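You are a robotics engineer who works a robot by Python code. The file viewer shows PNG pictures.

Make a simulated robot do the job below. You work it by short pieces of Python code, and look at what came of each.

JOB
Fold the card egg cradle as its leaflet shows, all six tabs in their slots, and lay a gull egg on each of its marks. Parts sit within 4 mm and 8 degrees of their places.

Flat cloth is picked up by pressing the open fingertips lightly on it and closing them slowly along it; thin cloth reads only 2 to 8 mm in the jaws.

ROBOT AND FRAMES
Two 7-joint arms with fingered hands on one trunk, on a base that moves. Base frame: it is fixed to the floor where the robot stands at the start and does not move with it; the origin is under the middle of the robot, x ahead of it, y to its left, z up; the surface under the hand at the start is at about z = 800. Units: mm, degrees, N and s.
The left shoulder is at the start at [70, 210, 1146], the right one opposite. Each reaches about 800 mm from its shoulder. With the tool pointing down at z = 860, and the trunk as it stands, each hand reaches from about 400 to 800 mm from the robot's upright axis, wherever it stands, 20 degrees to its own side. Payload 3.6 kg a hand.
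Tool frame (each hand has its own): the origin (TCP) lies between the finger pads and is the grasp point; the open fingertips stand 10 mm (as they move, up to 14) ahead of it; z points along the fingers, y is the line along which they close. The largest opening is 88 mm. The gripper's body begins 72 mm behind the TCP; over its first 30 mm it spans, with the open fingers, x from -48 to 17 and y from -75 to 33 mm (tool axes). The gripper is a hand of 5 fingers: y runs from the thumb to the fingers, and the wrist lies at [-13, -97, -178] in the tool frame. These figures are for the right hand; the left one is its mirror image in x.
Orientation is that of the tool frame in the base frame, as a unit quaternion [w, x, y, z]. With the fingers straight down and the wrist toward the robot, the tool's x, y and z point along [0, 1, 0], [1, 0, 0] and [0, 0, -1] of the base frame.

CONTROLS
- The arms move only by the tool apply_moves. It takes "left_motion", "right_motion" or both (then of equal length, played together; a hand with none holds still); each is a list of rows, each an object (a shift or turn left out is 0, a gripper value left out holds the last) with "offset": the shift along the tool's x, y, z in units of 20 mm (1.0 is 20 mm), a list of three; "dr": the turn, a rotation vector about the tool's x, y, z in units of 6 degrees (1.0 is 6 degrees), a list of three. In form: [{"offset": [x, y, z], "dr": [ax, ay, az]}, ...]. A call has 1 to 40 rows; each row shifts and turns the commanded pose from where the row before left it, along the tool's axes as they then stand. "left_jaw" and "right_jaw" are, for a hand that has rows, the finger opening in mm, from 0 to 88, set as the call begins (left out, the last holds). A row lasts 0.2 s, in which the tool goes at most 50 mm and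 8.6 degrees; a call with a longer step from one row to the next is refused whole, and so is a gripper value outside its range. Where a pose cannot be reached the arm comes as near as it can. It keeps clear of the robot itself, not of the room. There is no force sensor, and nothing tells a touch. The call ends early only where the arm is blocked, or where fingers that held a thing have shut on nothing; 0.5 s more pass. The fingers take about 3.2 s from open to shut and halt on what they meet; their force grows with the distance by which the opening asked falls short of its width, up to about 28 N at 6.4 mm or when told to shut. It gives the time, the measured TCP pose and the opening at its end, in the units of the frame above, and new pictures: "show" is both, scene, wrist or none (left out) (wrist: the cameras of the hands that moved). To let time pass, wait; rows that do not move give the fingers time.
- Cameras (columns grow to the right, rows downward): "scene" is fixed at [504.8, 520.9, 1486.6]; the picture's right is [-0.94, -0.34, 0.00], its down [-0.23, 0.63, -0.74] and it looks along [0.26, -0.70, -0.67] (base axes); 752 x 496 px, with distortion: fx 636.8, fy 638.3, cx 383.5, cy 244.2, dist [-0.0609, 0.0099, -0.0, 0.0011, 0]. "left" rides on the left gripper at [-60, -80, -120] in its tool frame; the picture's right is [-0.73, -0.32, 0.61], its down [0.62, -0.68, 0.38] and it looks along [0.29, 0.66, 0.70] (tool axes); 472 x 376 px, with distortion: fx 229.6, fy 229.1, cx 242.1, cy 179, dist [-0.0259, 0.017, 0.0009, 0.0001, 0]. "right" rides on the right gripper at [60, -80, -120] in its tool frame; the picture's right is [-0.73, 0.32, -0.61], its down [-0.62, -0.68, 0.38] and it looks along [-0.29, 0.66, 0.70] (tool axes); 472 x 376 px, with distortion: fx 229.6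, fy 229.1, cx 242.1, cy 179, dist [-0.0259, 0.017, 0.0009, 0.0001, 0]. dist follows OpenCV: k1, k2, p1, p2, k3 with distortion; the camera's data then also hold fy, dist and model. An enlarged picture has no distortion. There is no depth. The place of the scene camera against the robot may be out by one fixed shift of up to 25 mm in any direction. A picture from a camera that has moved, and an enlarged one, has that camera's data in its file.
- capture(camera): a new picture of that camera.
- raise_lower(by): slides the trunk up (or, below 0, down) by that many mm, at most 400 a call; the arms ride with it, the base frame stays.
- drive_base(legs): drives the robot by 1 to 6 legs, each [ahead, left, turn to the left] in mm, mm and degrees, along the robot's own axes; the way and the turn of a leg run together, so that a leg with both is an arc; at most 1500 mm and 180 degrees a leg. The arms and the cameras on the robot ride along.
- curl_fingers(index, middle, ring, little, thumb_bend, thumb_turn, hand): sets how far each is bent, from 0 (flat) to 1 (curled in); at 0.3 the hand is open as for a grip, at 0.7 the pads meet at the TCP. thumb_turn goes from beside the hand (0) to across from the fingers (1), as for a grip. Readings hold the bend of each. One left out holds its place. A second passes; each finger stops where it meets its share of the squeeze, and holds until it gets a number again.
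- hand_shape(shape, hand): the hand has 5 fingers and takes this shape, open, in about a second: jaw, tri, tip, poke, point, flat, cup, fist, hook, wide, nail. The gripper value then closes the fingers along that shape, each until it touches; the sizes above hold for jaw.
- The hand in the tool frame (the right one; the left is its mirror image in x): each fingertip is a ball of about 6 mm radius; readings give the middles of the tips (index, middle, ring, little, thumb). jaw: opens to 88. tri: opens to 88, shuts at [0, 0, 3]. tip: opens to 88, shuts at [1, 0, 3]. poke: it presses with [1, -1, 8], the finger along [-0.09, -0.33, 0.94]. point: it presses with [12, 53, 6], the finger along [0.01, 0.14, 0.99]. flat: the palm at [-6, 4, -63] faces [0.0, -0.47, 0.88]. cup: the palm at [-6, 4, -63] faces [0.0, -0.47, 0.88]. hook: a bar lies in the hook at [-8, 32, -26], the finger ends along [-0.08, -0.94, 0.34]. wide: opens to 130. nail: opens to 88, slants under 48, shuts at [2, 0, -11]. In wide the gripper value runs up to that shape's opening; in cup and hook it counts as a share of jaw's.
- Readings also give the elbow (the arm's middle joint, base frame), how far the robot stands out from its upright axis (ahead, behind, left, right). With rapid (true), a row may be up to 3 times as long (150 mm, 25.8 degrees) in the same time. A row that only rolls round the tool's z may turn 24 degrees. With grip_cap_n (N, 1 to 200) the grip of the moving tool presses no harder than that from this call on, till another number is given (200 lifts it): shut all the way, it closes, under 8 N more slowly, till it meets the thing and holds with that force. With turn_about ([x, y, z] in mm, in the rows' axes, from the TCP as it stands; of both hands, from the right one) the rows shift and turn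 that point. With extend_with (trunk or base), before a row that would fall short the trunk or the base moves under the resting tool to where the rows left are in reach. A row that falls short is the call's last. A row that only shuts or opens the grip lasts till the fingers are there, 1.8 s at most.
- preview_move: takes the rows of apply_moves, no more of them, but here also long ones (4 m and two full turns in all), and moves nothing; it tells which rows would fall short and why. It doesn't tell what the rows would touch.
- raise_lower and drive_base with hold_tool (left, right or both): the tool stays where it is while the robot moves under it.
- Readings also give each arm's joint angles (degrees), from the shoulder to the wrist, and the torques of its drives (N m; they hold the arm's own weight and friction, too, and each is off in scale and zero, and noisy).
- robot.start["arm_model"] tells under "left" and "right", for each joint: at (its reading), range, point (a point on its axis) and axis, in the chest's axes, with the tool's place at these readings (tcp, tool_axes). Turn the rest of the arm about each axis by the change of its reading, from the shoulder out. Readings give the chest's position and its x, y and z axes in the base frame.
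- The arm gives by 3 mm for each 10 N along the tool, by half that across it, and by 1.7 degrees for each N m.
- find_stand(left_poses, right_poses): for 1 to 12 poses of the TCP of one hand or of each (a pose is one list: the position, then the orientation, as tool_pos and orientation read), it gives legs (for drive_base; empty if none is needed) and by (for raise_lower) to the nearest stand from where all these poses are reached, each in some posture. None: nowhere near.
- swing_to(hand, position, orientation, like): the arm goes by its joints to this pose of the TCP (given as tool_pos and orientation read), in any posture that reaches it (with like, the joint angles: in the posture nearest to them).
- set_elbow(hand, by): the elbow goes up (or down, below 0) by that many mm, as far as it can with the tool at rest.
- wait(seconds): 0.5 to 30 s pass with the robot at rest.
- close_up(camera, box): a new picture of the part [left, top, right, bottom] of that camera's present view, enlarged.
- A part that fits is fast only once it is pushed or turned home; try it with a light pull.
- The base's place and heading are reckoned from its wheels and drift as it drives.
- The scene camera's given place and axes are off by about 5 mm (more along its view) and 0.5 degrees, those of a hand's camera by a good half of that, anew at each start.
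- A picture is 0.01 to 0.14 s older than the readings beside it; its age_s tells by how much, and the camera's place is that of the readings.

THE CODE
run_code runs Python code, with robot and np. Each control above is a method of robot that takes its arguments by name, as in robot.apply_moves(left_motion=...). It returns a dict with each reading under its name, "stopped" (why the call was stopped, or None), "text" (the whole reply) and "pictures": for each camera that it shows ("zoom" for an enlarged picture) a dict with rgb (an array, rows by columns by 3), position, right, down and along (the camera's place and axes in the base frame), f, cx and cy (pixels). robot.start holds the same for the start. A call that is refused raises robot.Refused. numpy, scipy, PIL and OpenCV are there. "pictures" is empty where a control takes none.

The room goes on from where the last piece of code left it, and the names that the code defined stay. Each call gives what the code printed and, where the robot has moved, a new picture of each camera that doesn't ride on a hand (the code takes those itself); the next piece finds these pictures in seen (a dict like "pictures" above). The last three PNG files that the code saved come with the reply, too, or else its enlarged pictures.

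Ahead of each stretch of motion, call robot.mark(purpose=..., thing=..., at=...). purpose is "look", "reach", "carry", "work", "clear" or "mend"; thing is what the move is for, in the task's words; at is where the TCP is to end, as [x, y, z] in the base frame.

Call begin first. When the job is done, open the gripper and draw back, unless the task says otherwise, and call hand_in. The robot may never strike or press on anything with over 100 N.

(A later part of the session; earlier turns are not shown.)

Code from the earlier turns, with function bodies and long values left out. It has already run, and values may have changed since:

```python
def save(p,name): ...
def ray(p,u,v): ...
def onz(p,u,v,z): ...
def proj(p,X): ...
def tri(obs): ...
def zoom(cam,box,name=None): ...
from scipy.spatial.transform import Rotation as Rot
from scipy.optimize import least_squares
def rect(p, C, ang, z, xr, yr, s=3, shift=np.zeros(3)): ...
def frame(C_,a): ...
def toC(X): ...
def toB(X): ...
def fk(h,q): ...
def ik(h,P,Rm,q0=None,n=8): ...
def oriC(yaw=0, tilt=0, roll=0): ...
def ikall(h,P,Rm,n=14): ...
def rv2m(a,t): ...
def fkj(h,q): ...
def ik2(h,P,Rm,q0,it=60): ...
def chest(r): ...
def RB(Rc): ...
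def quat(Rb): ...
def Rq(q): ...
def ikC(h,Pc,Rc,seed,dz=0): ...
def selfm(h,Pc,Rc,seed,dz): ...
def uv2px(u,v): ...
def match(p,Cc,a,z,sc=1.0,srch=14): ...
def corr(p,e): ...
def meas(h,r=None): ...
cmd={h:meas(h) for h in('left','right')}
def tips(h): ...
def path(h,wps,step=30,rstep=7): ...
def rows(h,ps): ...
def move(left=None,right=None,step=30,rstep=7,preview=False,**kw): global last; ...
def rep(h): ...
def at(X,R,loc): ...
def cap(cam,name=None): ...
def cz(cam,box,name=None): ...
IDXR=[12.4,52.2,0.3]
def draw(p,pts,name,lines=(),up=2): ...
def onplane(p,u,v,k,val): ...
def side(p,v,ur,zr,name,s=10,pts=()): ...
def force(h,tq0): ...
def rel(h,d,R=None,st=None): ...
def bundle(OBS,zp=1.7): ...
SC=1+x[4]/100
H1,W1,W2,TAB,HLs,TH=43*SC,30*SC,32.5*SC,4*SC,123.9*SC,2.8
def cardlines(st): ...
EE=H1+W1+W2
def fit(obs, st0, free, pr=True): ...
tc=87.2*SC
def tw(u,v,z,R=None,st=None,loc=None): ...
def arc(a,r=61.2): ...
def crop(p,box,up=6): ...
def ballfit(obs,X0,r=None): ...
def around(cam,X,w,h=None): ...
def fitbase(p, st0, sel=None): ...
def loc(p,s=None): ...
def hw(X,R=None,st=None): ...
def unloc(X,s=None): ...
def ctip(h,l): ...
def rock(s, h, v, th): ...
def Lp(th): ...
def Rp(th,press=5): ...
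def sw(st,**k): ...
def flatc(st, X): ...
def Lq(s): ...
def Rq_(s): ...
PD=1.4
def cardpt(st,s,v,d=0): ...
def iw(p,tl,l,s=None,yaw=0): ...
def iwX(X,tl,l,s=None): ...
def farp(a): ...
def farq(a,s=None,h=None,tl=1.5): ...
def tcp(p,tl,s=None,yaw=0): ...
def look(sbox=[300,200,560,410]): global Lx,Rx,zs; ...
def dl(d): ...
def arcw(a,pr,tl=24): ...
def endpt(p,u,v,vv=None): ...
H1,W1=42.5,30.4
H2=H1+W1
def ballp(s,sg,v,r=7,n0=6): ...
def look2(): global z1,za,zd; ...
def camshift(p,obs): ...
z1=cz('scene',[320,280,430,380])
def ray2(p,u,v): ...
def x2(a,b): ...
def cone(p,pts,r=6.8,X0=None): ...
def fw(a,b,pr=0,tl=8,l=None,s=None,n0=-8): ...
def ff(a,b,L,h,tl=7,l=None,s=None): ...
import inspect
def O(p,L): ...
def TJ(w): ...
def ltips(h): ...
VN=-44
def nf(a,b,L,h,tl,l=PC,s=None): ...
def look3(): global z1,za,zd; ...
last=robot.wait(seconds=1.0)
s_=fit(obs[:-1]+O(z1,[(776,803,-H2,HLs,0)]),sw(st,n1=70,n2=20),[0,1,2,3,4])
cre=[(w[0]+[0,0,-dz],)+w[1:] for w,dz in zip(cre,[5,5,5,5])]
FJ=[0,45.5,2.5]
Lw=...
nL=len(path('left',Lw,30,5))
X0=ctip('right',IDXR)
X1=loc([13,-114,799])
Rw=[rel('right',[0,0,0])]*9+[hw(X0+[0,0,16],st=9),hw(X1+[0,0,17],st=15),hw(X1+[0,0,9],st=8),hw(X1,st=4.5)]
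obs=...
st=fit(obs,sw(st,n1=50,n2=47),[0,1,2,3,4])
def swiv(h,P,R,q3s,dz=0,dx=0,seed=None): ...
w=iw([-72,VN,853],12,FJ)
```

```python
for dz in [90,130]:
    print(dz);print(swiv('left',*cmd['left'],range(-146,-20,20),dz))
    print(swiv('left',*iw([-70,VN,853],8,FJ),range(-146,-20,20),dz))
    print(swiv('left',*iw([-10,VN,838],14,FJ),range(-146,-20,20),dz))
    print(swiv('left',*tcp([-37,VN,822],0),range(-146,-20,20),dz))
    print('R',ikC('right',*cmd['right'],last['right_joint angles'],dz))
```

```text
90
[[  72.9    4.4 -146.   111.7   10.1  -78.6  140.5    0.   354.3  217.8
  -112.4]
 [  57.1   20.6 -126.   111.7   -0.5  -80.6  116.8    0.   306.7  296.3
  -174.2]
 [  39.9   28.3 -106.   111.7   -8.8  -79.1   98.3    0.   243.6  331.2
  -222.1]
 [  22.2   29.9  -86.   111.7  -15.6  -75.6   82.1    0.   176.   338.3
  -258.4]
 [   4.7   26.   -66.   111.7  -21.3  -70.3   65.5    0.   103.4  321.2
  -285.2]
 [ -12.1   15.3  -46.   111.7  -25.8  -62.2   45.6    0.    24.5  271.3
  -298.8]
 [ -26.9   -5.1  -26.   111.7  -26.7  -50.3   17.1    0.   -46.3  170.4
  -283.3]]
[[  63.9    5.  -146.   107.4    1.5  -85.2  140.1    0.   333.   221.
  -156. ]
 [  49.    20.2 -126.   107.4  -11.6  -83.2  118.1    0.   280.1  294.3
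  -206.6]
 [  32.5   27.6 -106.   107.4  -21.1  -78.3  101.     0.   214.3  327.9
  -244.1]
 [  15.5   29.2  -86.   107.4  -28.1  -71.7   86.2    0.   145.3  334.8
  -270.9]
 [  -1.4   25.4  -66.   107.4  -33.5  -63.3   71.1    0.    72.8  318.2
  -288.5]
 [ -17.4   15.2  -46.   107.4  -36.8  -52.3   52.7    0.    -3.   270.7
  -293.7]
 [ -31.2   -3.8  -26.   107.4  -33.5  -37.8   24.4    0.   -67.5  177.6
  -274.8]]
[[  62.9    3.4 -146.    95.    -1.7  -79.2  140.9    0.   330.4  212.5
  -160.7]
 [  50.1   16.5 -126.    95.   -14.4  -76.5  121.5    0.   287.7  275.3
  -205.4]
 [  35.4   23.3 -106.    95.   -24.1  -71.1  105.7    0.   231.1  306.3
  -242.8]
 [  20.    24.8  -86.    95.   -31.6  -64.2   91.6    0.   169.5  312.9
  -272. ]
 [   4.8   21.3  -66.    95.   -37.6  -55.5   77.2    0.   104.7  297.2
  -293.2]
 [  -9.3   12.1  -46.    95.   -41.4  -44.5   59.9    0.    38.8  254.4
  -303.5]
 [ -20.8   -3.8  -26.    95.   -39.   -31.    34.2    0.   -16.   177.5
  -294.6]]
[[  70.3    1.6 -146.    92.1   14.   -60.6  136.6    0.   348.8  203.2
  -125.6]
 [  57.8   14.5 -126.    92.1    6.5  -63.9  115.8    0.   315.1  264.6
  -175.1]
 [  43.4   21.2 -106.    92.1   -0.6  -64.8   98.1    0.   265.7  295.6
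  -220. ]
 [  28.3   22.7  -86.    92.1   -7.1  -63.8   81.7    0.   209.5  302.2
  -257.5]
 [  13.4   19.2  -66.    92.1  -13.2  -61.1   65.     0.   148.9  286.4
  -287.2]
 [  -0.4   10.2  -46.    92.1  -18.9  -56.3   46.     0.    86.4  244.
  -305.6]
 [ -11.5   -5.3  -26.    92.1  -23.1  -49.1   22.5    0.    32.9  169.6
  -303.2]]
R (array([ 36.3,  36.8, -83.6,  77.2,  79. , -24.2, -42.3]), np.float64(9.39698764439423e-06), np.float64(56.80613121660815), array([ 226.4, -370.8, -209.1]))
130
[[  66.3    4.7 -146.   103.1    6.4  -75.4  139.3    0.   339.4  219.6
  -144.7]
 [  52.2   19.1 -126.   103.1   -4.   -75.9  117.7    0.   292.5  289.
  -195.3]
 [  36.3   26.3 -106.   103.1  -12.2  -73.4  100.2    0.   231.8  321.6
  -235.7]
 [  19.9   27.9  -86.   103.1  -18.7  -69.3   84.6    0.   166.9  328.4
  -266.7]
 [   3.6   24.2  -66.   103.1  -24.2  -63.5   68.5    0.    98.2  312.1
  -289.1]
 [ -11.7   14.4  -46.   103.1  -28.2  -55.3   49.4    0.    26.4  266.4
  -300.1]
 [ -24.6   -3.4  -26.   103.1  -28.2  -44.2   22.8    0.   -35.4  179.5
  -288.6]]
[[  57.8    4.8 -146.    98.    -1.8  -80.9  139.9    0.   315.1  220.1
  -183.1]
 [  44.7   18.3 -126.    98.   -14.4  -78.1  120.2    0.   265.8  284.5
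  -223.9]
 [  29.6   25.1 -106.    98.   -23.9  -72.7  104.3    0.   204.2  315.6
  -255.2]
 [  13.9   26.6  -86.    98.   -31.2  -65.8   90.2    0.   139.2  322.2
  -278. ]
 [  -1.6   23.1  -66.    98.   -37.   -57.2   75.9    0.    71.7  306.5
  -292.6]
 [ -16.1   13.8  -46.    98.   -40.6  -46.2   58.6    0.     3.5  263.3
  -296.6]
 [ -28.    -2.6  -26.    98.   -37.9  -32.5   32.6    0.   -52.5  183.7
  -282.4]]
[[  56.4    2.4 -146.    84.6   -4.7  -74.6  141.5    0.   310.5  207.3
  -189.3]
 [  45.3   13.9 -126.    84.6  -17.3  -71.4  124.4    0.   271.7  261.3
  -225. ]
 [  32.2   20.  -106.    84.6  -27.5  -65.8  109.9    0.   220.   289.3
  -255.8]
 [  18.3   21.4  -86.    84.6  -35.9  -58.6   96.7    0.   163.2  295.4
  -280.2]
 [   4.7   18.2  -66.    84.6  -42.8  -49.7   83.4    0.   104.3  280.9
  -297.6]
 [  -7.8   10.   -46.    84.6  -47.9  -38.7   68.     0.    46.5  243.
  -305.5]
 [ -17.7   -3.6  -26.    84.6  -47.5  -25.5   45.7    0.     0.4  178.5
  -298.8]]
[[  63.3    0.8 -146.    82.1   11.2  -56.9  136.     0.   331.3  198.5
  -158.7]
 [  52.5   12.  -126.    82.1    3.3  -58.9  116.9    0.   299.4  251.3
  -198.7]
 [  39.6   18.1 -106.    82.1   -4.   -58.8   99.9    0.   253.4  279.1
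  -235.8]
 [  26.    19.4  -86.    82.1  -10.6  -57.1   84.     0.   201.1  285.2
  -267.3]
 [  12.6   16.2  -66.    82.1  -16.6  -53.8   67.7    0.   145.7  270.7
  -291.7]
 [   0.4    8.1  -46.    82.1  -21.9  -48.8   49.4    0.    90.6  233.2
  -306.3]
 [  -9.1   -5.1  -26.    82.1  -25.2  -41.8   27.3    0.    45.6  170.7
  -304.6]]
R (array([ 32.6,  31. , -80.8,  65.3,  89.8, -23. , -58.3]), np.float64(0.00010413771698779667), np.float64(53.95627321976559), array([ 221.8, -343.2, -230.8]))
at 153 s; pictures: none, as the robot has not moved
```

```python
robot.mark(purpose='mend',thing='left elbow posture for the near flap',at=toB(cmd['left'][0]).tolist())
last=robot.raise_lower(by=100,hold_tool='both');print(last['stopped']);rep('left');rep('right');print(last['left_elbow'],last['chest position'])
by=last['chest position'][2]-280-last['left_elbow'][2];print(by)
last=robot.set_elbow(hand='left',by=float(by));print(last['stopped']);rep('left');rep('right');print(last['left_elbow'],last['chest position'])
ltips('left');ltips('right');look3()
```

```text
None
left P [-177.4  -39.   871.2] err [-0.   0.3 -2.3] [ 0.1  0.1 -0.1] w 78.5 
   idx [-133.4  -50.5  870. ] thumb [-224.   -32.4  866.5] local [-4.5, 45.1, 3.5] [-0.7, -47.3, 2.2] 
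   tq [12.92, -0.12, 2.58, 2.0, -0.5, -0.41, 0.02] q [71.4, 3.7, -146.7, 110.0, 9.4, -78.4, 141.0]
right P [ -86.8 -173.5  804.5] err [-1.3  3.2  5.2] [ 1.5 -0.2 -0.2] w 0.3 
   idx [ -78.8 -118.6  806.8] thumb [ -90.8 -144.3  827.8] local [12.2, 54.2, -0.8] [14.3, 26.4, -22.5] 
   tq [6.31, 3.11, 0.29, -0.91, -0.27, -0.92, -0.32] q [49.6, 35.9, -106.7, 77.0, 94.4, -10.7, -43.2]
[664.1, 90.1, 1246.6] [256.8, 29.6, 1370.6]
-156.0
None
left P [-177.4  -38.9  872.9] err [-0.1  0.4 -0.6] [-0.3  0.1 -0.3] w 78.5 
   idx [-133.5  -50.5  871.8] thumb [-224.   -32.2  868.2] local [-4.5, 45.1, 3.5] [-0.7, -47.3, 2.2] 
   tq [5.72, -0.13, 1.98, 4.52, -0.75, 0.22, 0.02] q [12.2, 28.3, -75.5, 110.1, -19.6, -71.4, 74.2]
right P [ -86.7 -172.6  805.4] err [-1.2  4.1  6.1] [ 1.5 -0.2 -0. ] w 0.3 
   idx [ -80.3 -119.6  806.7] thumb [ -90.7 -143.4  828.7] local [12.9, 51.8, 0.1] [14.3, 26.4, -22.5] 
   tq [5.7, 4.21, 0.01, -0.75, -0.32, -1.13, -0.37] q [49.5, 35.8, -106.6, 77.0, 94.9, -10.7, -43.9]
[511.7, 280.1, 1094.8] [256.1, 29.2, 1370.2]
left [[-52.1, -44.0, 871.8], [-51.5, -30.8, 872.1], [-50.7, -16.2, 875.4], [-52.8, -3.2, 889.6], [-144.5, -40.0, 868.2]]
right [[11.1, -103.9, 806.7], [19.8, -166.1, 853.0], [32.3, -170.3, 858.0], [41.9, -172.4, 861.0], [4.5, -129.1, 828.7]]
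at 157 s; pictures: scene, a.png, b.png, c.png
```

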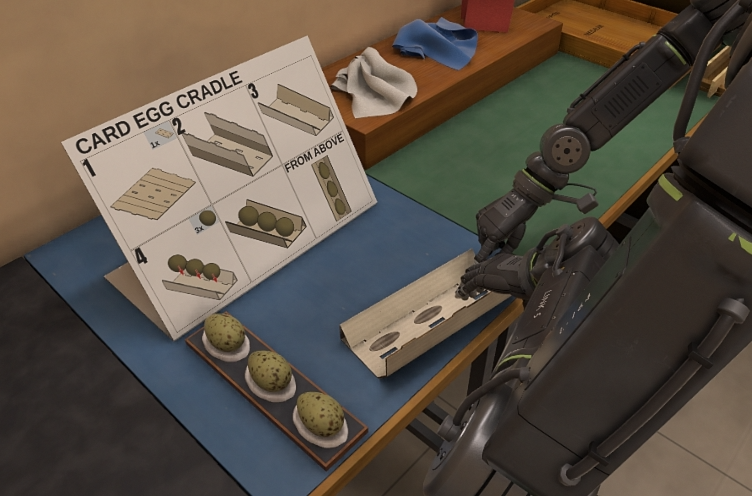

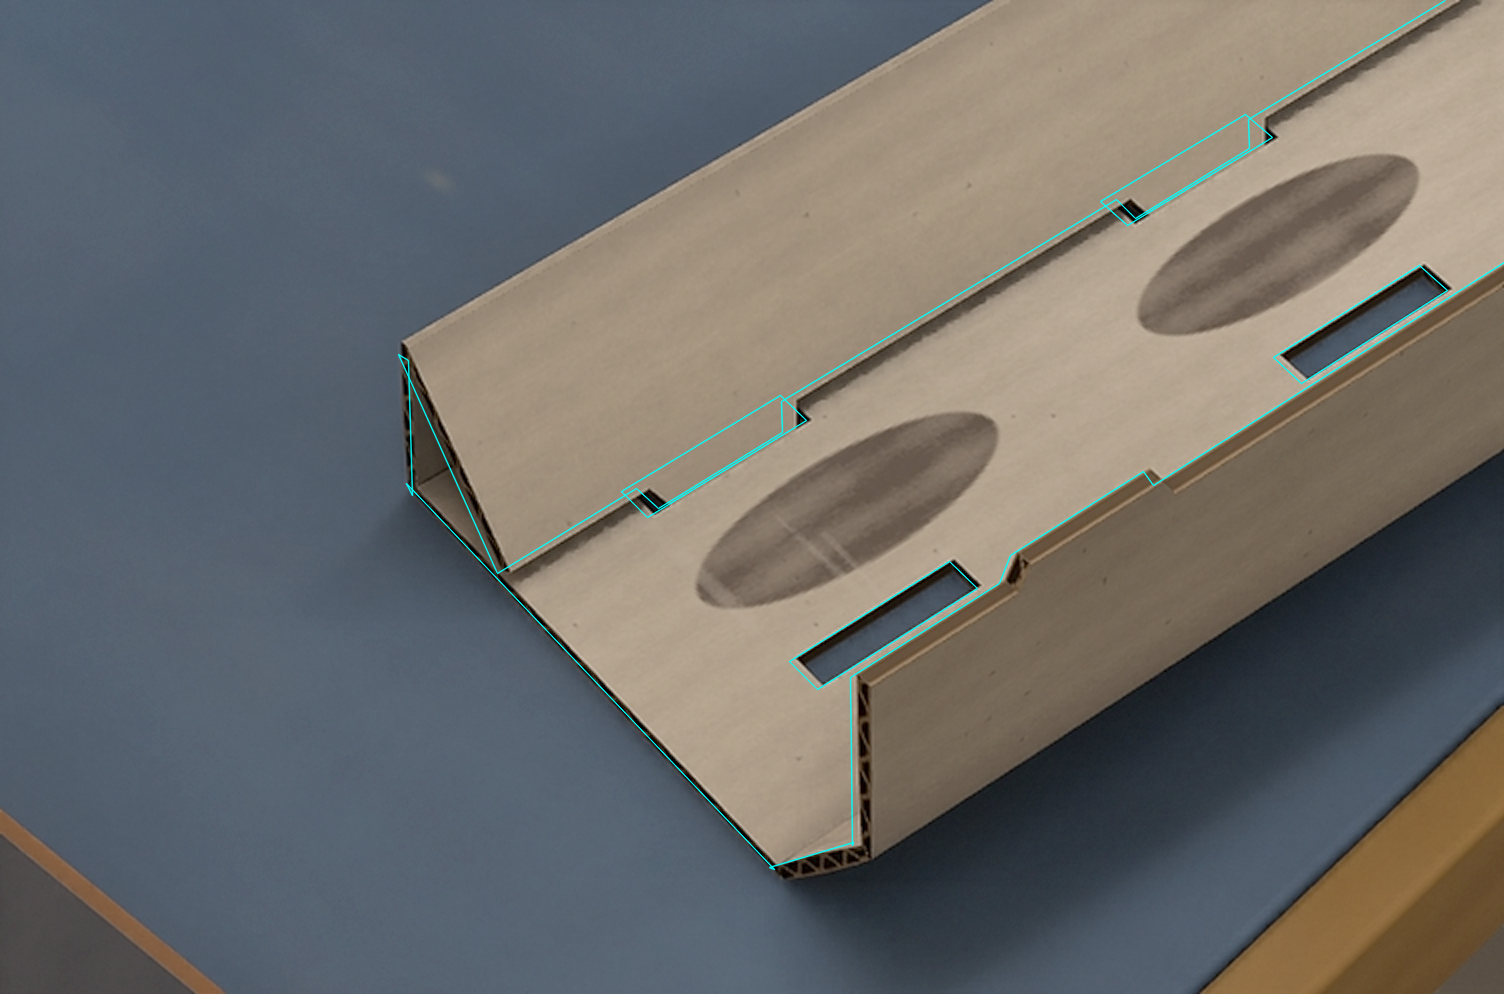

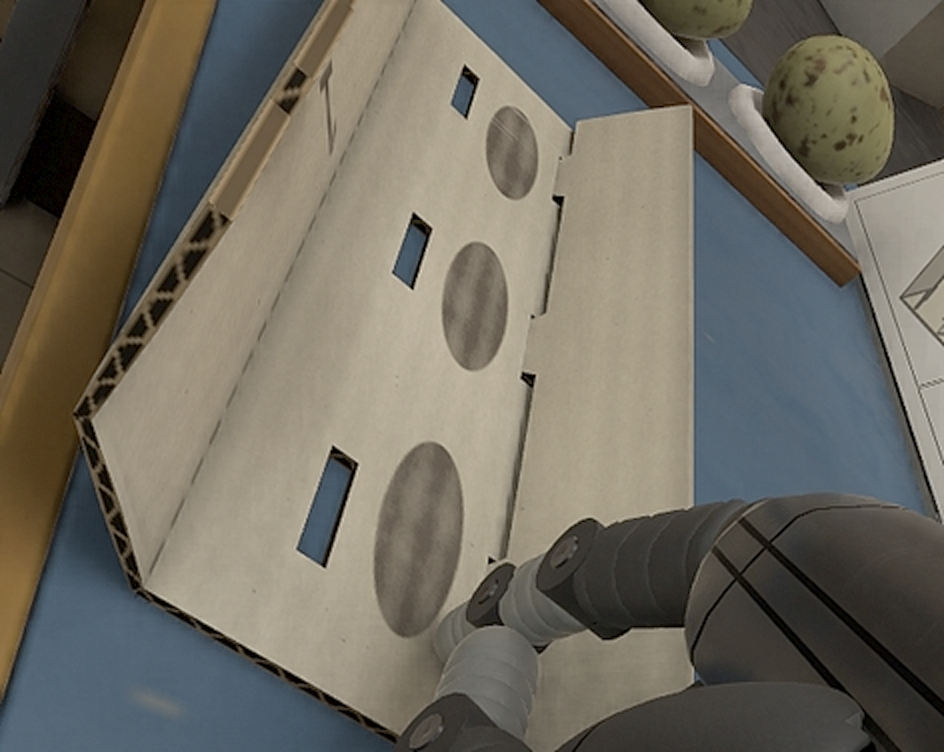

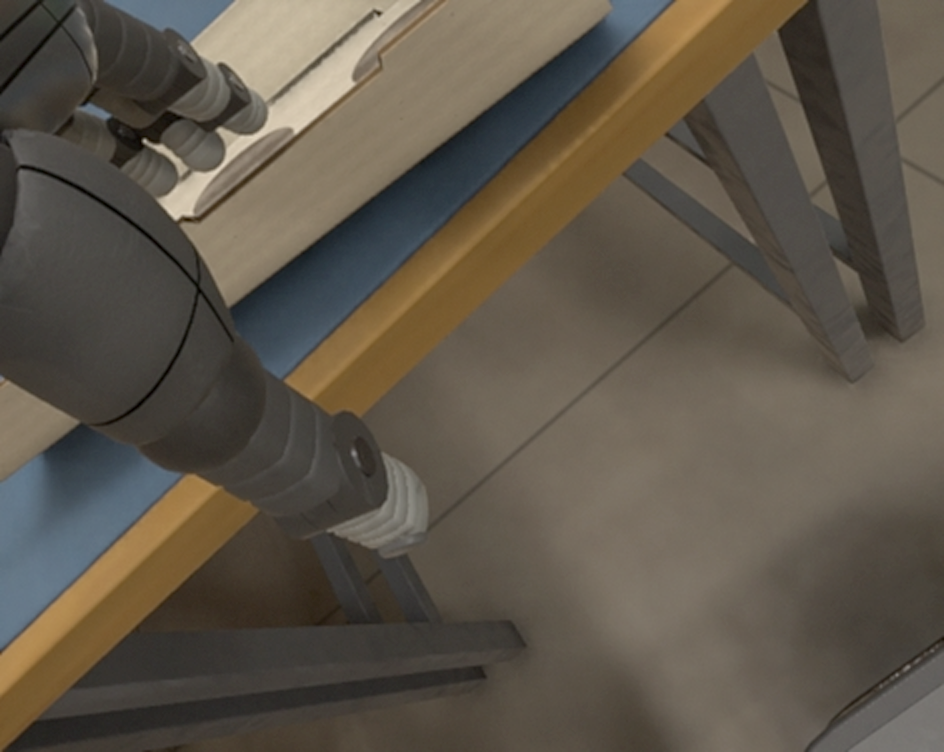

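```python
st[1]-=1.0;st[0]-=0.3
VN=-46
Lw=[iw([-68,VN,870],6,FJ,10),iw([-74,VN,860],8,FJ,8),nf(54,37,30,11,8,FJ,6),nf(66,42,29.5,7.2,9,FJ,6),nf(80,48,29,6.8,10,FJ,6),nf(91,53,28,6.6,11,FJ,6),nf(99,59,27,6.3,12,FJ,5)]
move(left=Lw,preview=True)
robot.mark(purpose='work',thing='near flap of the egg cradle',at=toB(Lw[-1][0]).tolist())
move(left=Lw)
ltips('left');look3()
```

```text
every row is in reach
left fingertips at the last pose, as now bent (base frame): [[627.0, -127.0, 844.0], [633.0, -115.0, 844.0], [642.0, -103.0, 848.0], [645.0, -90.0, 862.0], [552.0, -74.0, 826.0]]
left P [-142.6  -51.5  839.9] err [-0.7  0.8  0.5] [-0.1 -0.3  0.1] w 79.8 
   idx [-98.6 -63.1 846.5] thumb [-187.9  -45.2  827.6] local [-4.7, 45.6, 3.2] [-0.7, -47.3, 2.2] 
   tq [6.43, -0.48, 1.69, 3.58, -0.46, 0.21, 0.03] q [12.1, 23.6, -76.2, 96.3, -32.9, -61.6, 83.0]
left [[-15.6, -50.0, 846.5], [-15.1, -36.5, 846.8], [-15.3, -22.0, 850.0], [-19.8, -9.1, 863.7], [-106.6, -46.1, 827.6]]
at 161 s; pictures: scene, a.png, b.png, c.png
```

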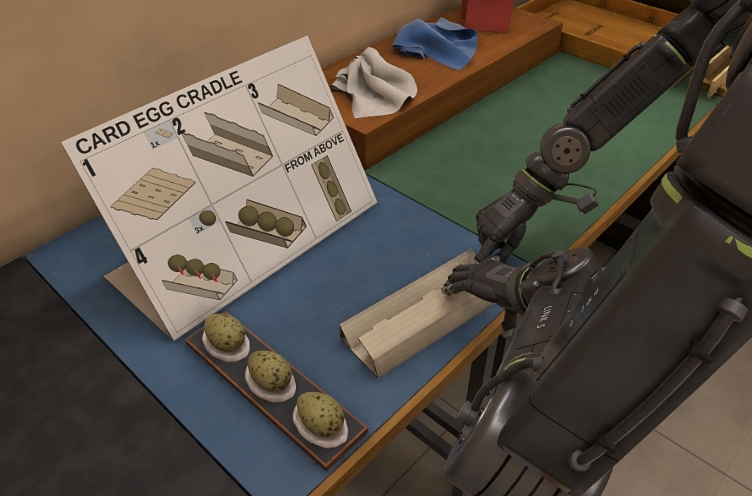

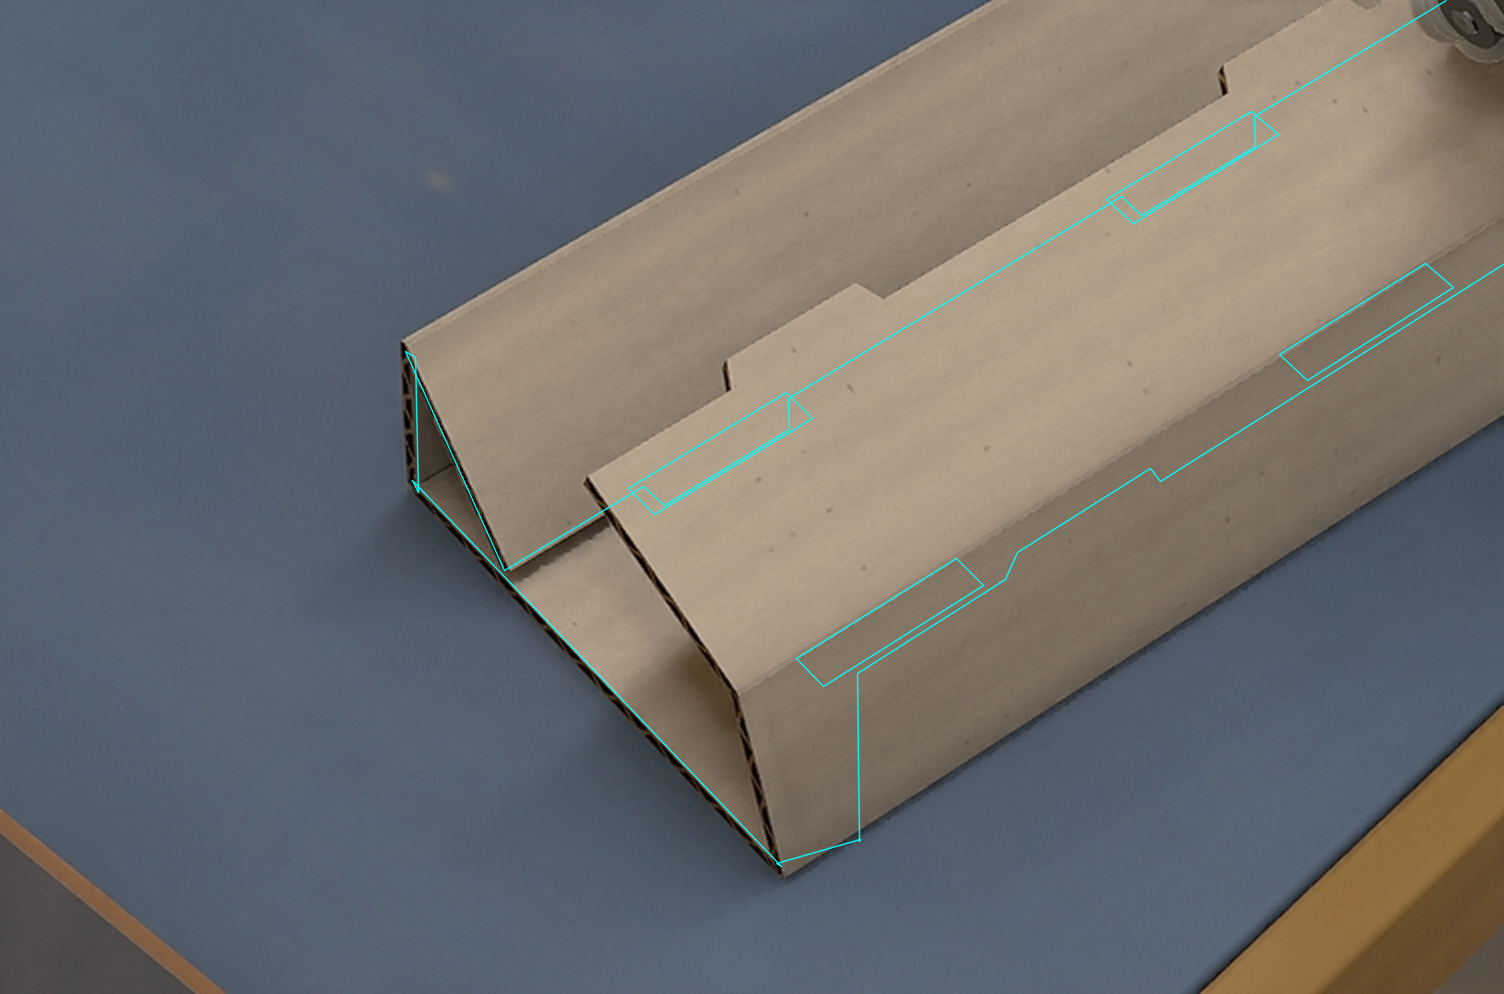

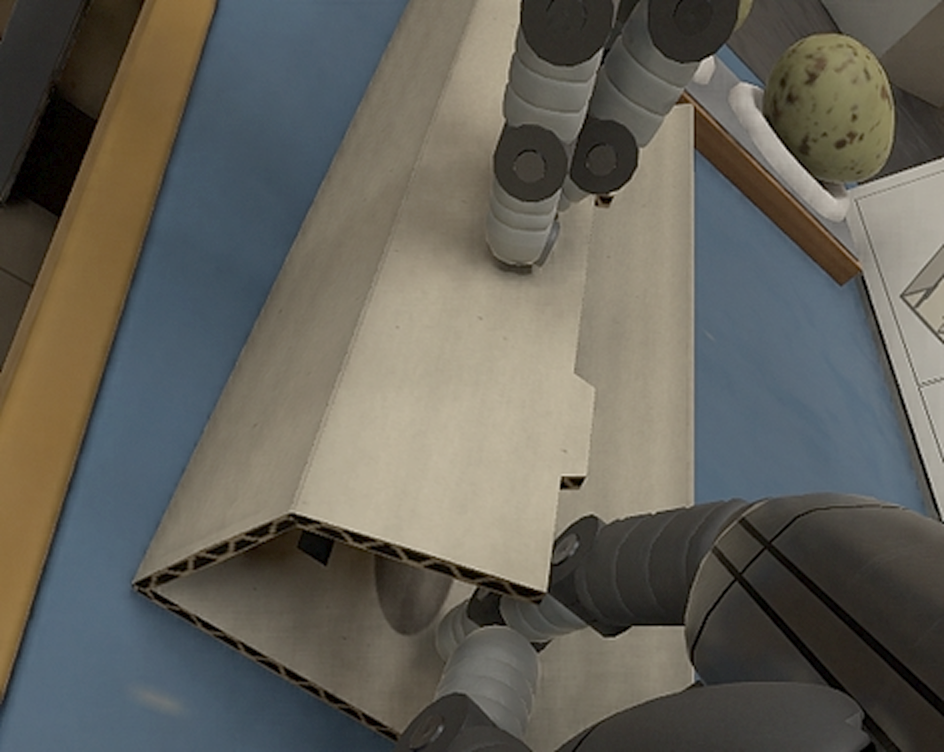

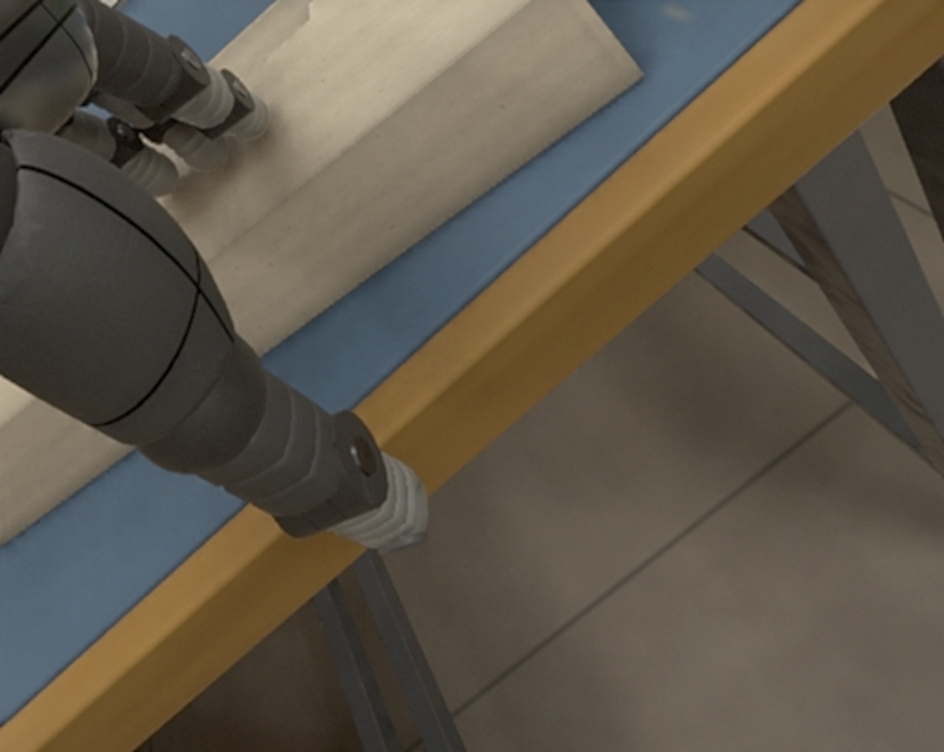

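```python
obs=O(z1,[(589,476,-EE,HLs,2.8),(732,390,-EE,tc+13,2.8),(728,359,-EE-TAB,tc+11.2,2.8),(856,283,-EE-TAB,tc-11.2,2.8),(1225,65,-EE-TAB,11.2,2.8),(738,692,-H2-.01,HLs,2.8),(511,571,EE,HLs,2.8)])
st=fit(obs,sw(st,n1=99,n2=59),[3,4])
def lever(X):
    a=cardpt(st,-H2-.001,0,PD);b=cardpt(st,-H2-1.001,0,PD);n=cardpt(st,-H2-.001,0,PD+1);return np.array([(X-a)@(b-a),(X-a)@(n-a)])
print([lever(x) for x in tips('left')[:3]],lever(ctip('left',FJ)))
```

```text
st [-75.4 -16.2  -9.  108.6  48.6  92.8 138.2   0.    0. ] cam [ 0.  0. -0.] res [ 0.1  0.2  0.3  0.1 -0.   0.1  0.2 -0.1 -0.3 -0.1 -0.2 -0.3  0.2  0. ]
[array([22.5,  9.3]), array([23.1,  9.4]), array([24.2, 12.4])] [23.  9.]
at 161 s; pictures: none, as the robot has not moved
```

```python
Lw=[nf(104,61,22,7.5,12,FJ,3),nf(100,78,20.5,5.5,12,FJ,3),nf(99,96,19.5,4.5,12,FJ,3)]
print([unloc(w[0]+w[1]@FJ) for w in Lw])
robot.mark(purpose='work',thing='near flap of the egg cradle',at=toB(Lw[-1][0]).tolist())
move(left=Lw+[Lw[-1]])
ltips('left');look3()
```

```text
[array([-15.8, -46. , 842.8]), array([-16.9, -46. , 836.5]), array([-17.7, -46. , 829.7])]
left P [-143.9  -52.1  824.9] err [ 0.7 -0.2  2.2] [-0.  -1.2  0. ] w 77.9 
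   idx [-98.5 -65.3 834.7] thumb [-189.   -45.6  811.9] local [-6.0, 47.9, 1.2] [-0.7, -47.3, 2.2] 
   tq [-0.66, 0.45, -0.96, 1.19, 2.04, 0.0, -0.04] q [11.2, 22.7, -76.2, 92.9, -36.0, -59.4, 85.6]
left [[-15.2, -52.1, 834.7], [-12.3, -37.5, 833.4], [-16.6, -22.8, 835.7], [-21.3, -10.0, 849.5], [-107.6, -46.8, 811.9]]
at 164 s; pictures: scene, a.png, b.png, c.png
```

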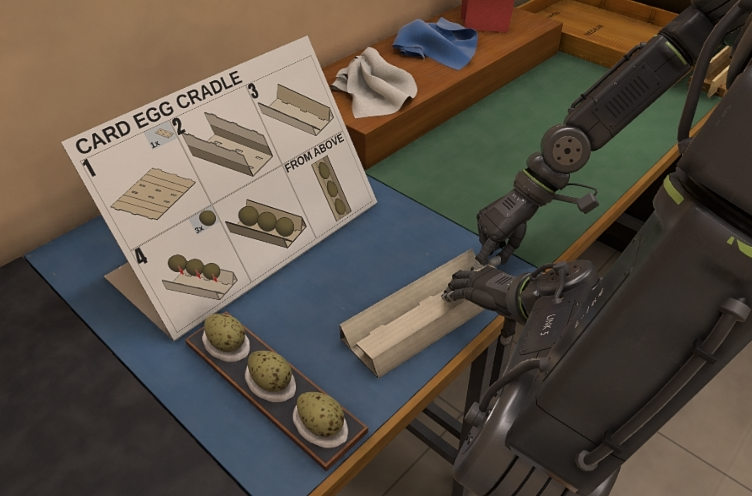

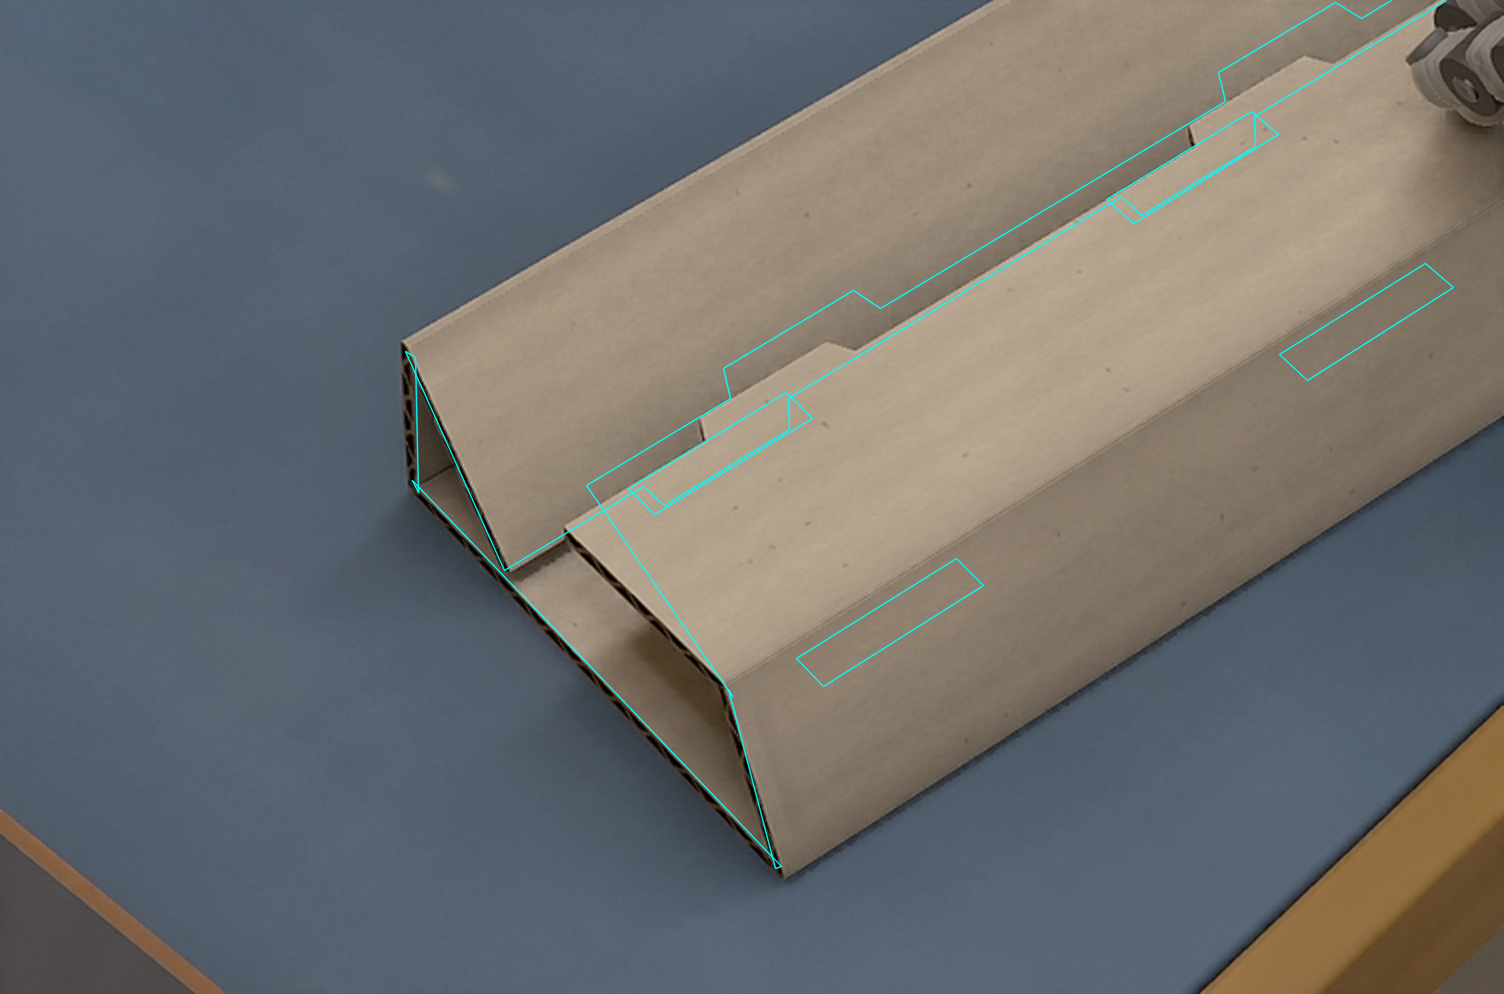

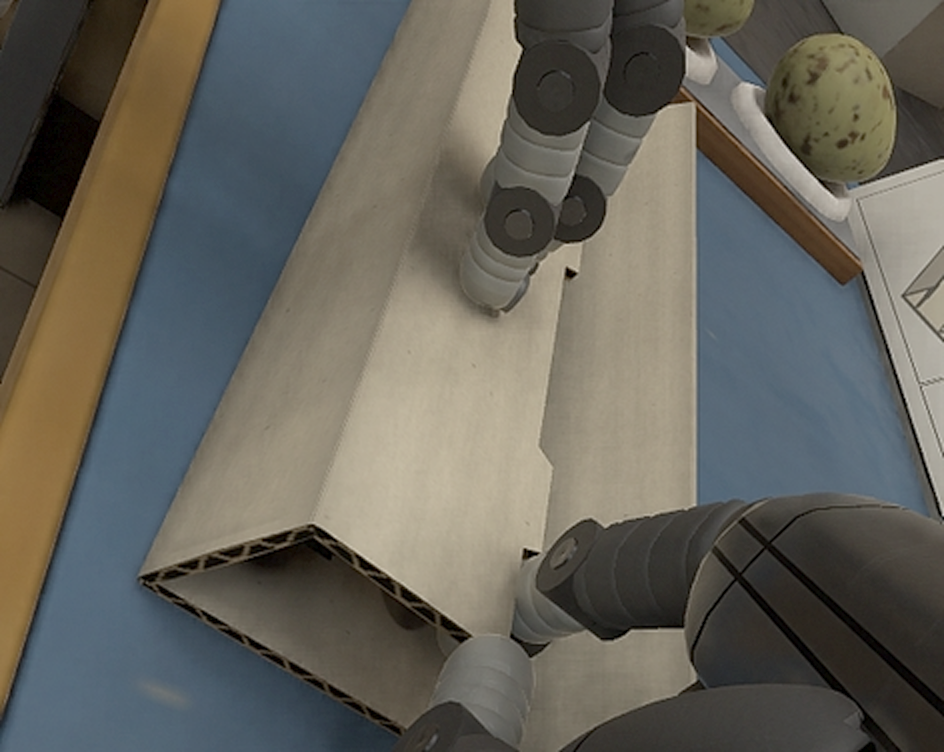

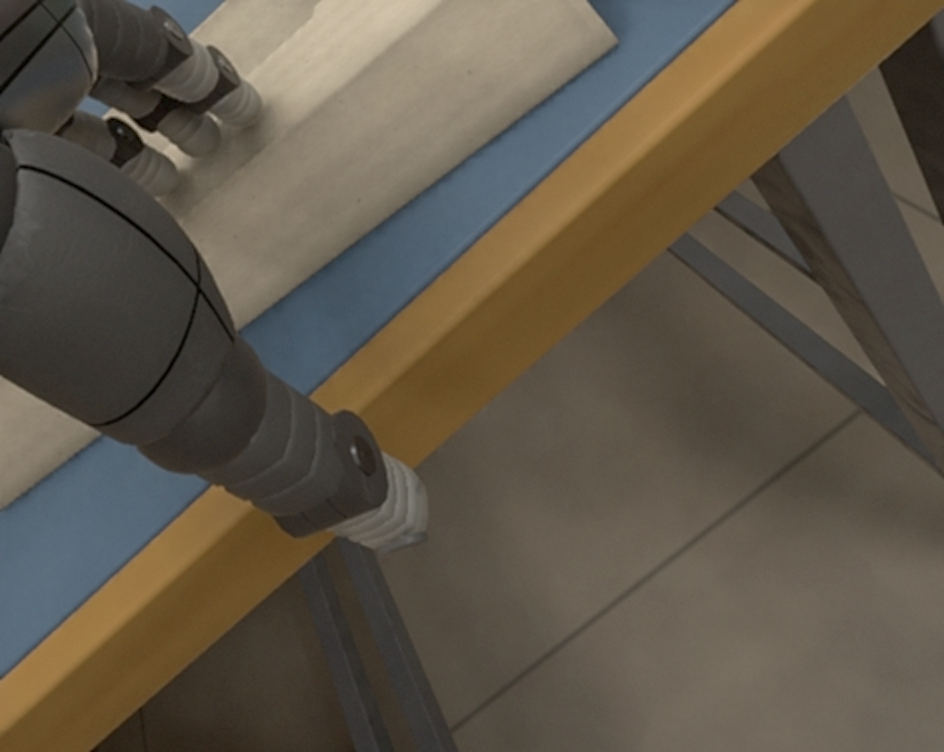

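```python
obs=O(z1,[(564,525,-EE,HLs,2.8),(706,441,-EE,tc+13,2.8),(699,416,-EE-TAB,tc+11.2,2.8),(826,342,-EE-TAB,tc-11.2,2.8),(1189,125,-EE-TAB,11.2,2.8),(722,682,-H2-.01,HLs,2.8),(511,571,EE,HLs,2.8)])
st=fit(obs,sw(st,n1=110,n2=70),[3,4])
print([lever(x) for x in tips('left')[:3]],lever(ctip('left',FJ)))
Lw=[iw([-22,VN,828.5],12,FJ,2.5),iw([-26,VN,825],12,FJ,2.5)]
robot.mark(purpose='work',thing='near flap of the egg cradle',at=toB(Lw[-1][0]).tolist())
move(left=Lw+[Lw[-1]]*2)
ltips('left');look3()
```

```text
st [-75.4 -16.2  -9.  114.7  68.1  92.8 138.2   0.    0. ] cam [ 0.   0.1 -0. ] res [ 0.2  0.2  0.2 -0.1  0.2  0.2  0.2 -0.2 -0.1 -0.2 -0.3 -0.6  0.1  0.1]
[array([14.3,  7.4]), array([17.2,  6.3]), array([12.8,  8.4])] [11.9  2.3]
left P [-146.6  -52.1  825.4] err [ 6.1 -1.5  7.4] [-0.3 -2.2  0. ] w 80.5 
   idx [-102.9  -64.1  833.6] thumb [-191.5  -45.8  811.7] local [-5.1, 45.7, 3.1] [-0.7, -47.3, 2.2] 
   tq [-8.04, 2.44, -3.54, -2.36, 4.96, -0.08, -0.06] q [10.4, 22.7, -76.3, 92.5, -38.2, -59.2, 86.9]
left [[-19.6, -51.6, 833.6], [-17.4, -37.0, 834.4], [-19.5, -23.2, 836.9], [-24.4, -10.3, 850.6], [-110.0, -47.3, 811.7]]
at 166 s; pictures: scene, a.png, b.png, c.png
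```

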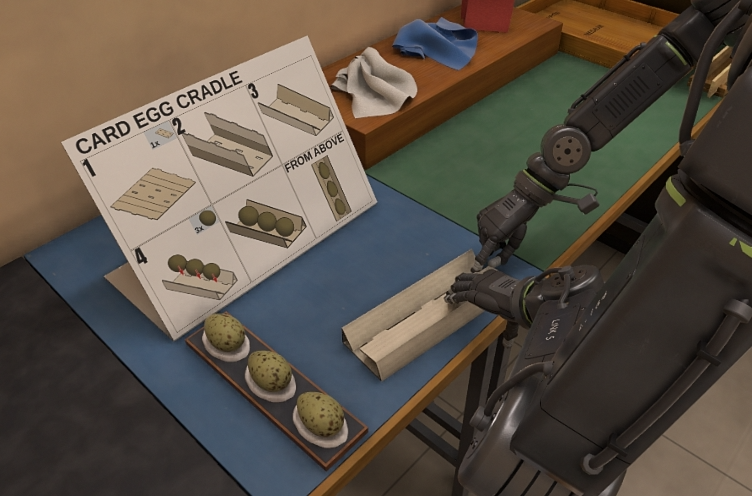

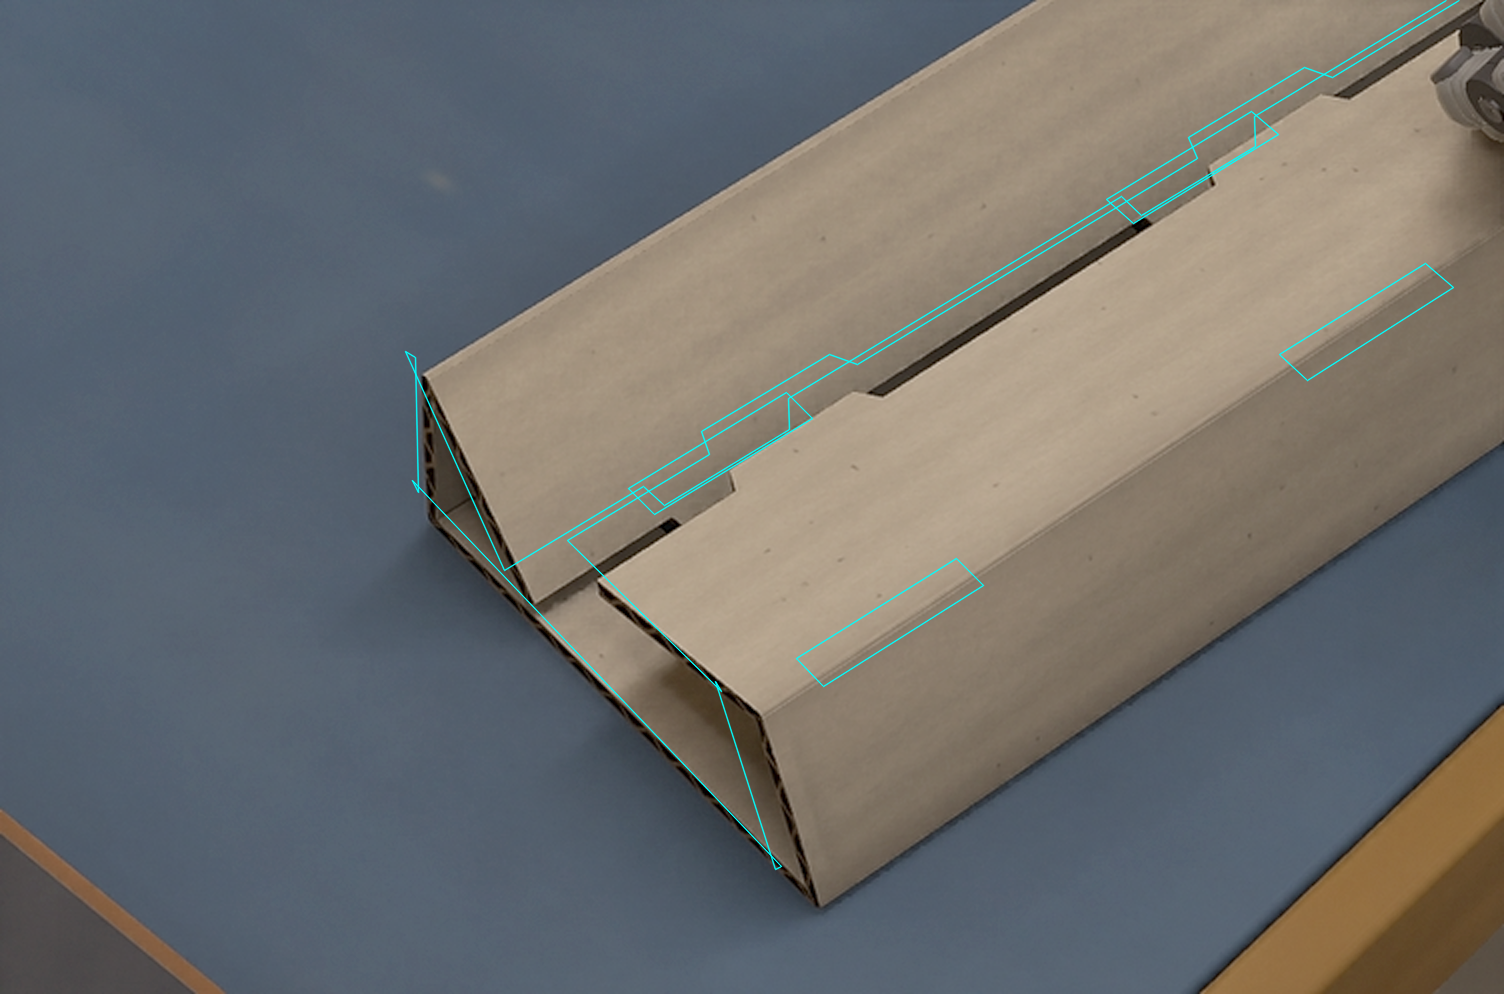

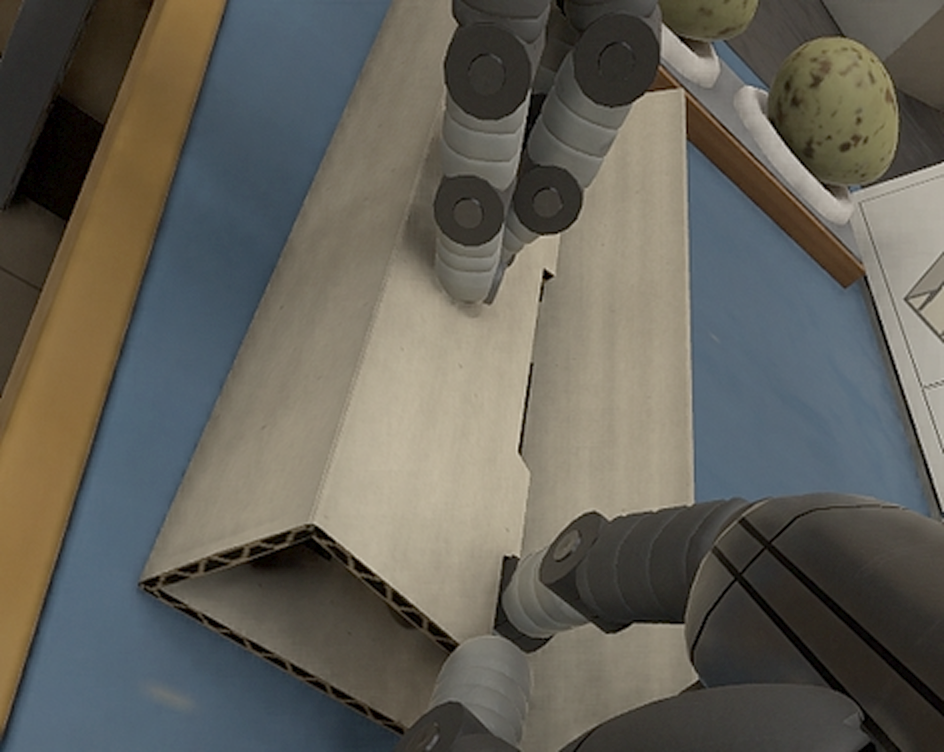

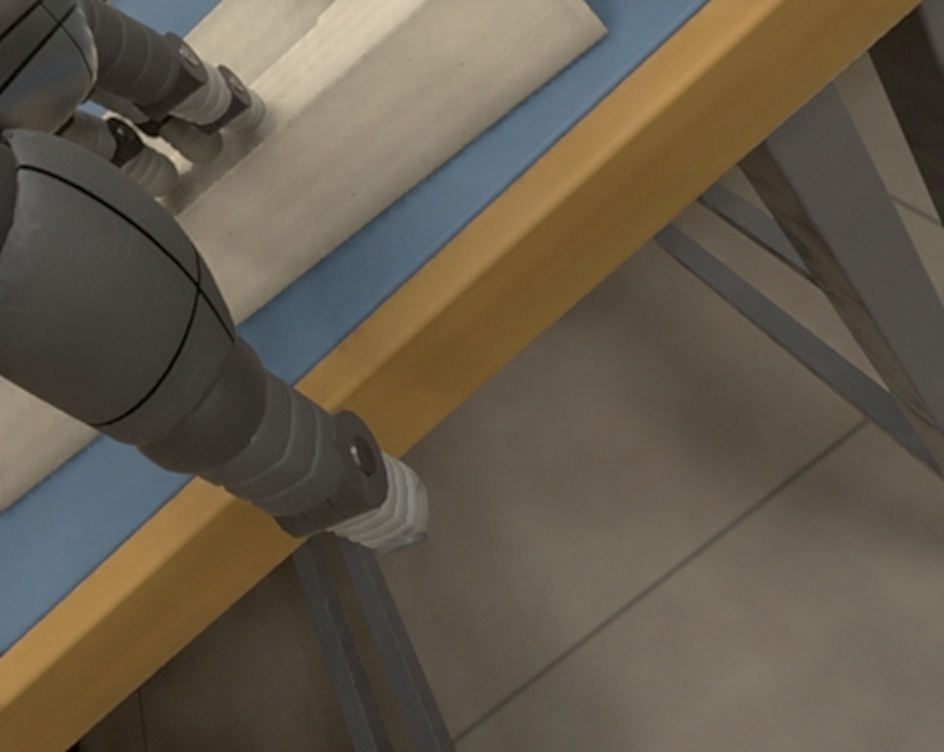

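```python
obs=O(z1,[(598,579,-EE,HLs,2.8),(735,491,-EE,tc+13,2.8),(730,469,-EE-TAB,tc+11.2,2.8),(855,391,-EE-TAB,tc-11.2,2.8),(1209,166,-EE-TAB,11.2,2.8),(1322,94,-EE-TAB,-11.2,2.8),(755,708,-H2-.01,HLs,2.8),(536,603,EE,HLs,2.8),(672,517,EE,tc+13,2.8),(1144,217,EE,13,2.8),(820,908,-H1-.01,HLs,2.8)])
st=fit(obs,st,[0,1,2,3,4])
print([lever(x) for x in tips('left')[:3]],lever(ctip('left',FJ)))
print('F left',force('left',np.array([7.6,-0.5,2.1,4.0,-0.85,0.25,0.03])))
rep('right');ltips('right');print('dF right',force('right',np.array([5.7,4.21,0.01,-0.75,-0.32,-1.13,-0.37])))
p=around('scene',loc([5,-105,830]),44);draw(p,[],'a.png')
p=around('left',loc([0,-105,830]),130);draw(p,[],'c.png')
p=around('right',loc([5,-105,825]),80);draw(p,[],'b.png')
```

```text
st [-79.2 -15.1  -7.8 112.9  76.4  92.8 138.2   0.    0. ] cam [-0. -0. -0.] res [-0.1  0.1  0.3 -0.  -0.1  0.1 -0.1 -0.1 -0.1 -0.   0.  -0.  -0.   0.3
 -0.1  0.1  0.1 -0.1  0.2 -0.1 -0.1 -0.2]
[array([12.9,  7.4]), array([15.3,  8.6]), array([13.1, 10.8])] [ 8.1 -2.1]
F left [-14.1   0.8 -25.6]
right P [ -87.8 -173.   804.9] err [-2.3  3.7  5.6] [ 1.5 -0.3  0.1] w 0.0 
   idx [ -79.9 -119.2  807.9] thumb [ -92.5 -145.4  826.8] local [11.6, 53.1, -1.6] [14.2, 24.7, -21.2] 
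   tq [7.22, 3.14, 1.51, -0.07, -0.14, -0.59, -0.23] q [49.2, 35.8, -106.3, 76.8, 95.3, -10.8, -44.6]
right [[13.4, -103.3, 807.9], [19.3, -166.6, 852.5], [31.7, -171.1, 857.5], [41.3, -173.3, 860.6], [4.5, -130.9, 826.8]]
dF right [0.9 1.6 3.5]
at 166 s; pictures: a.png, c.png, b.png
```

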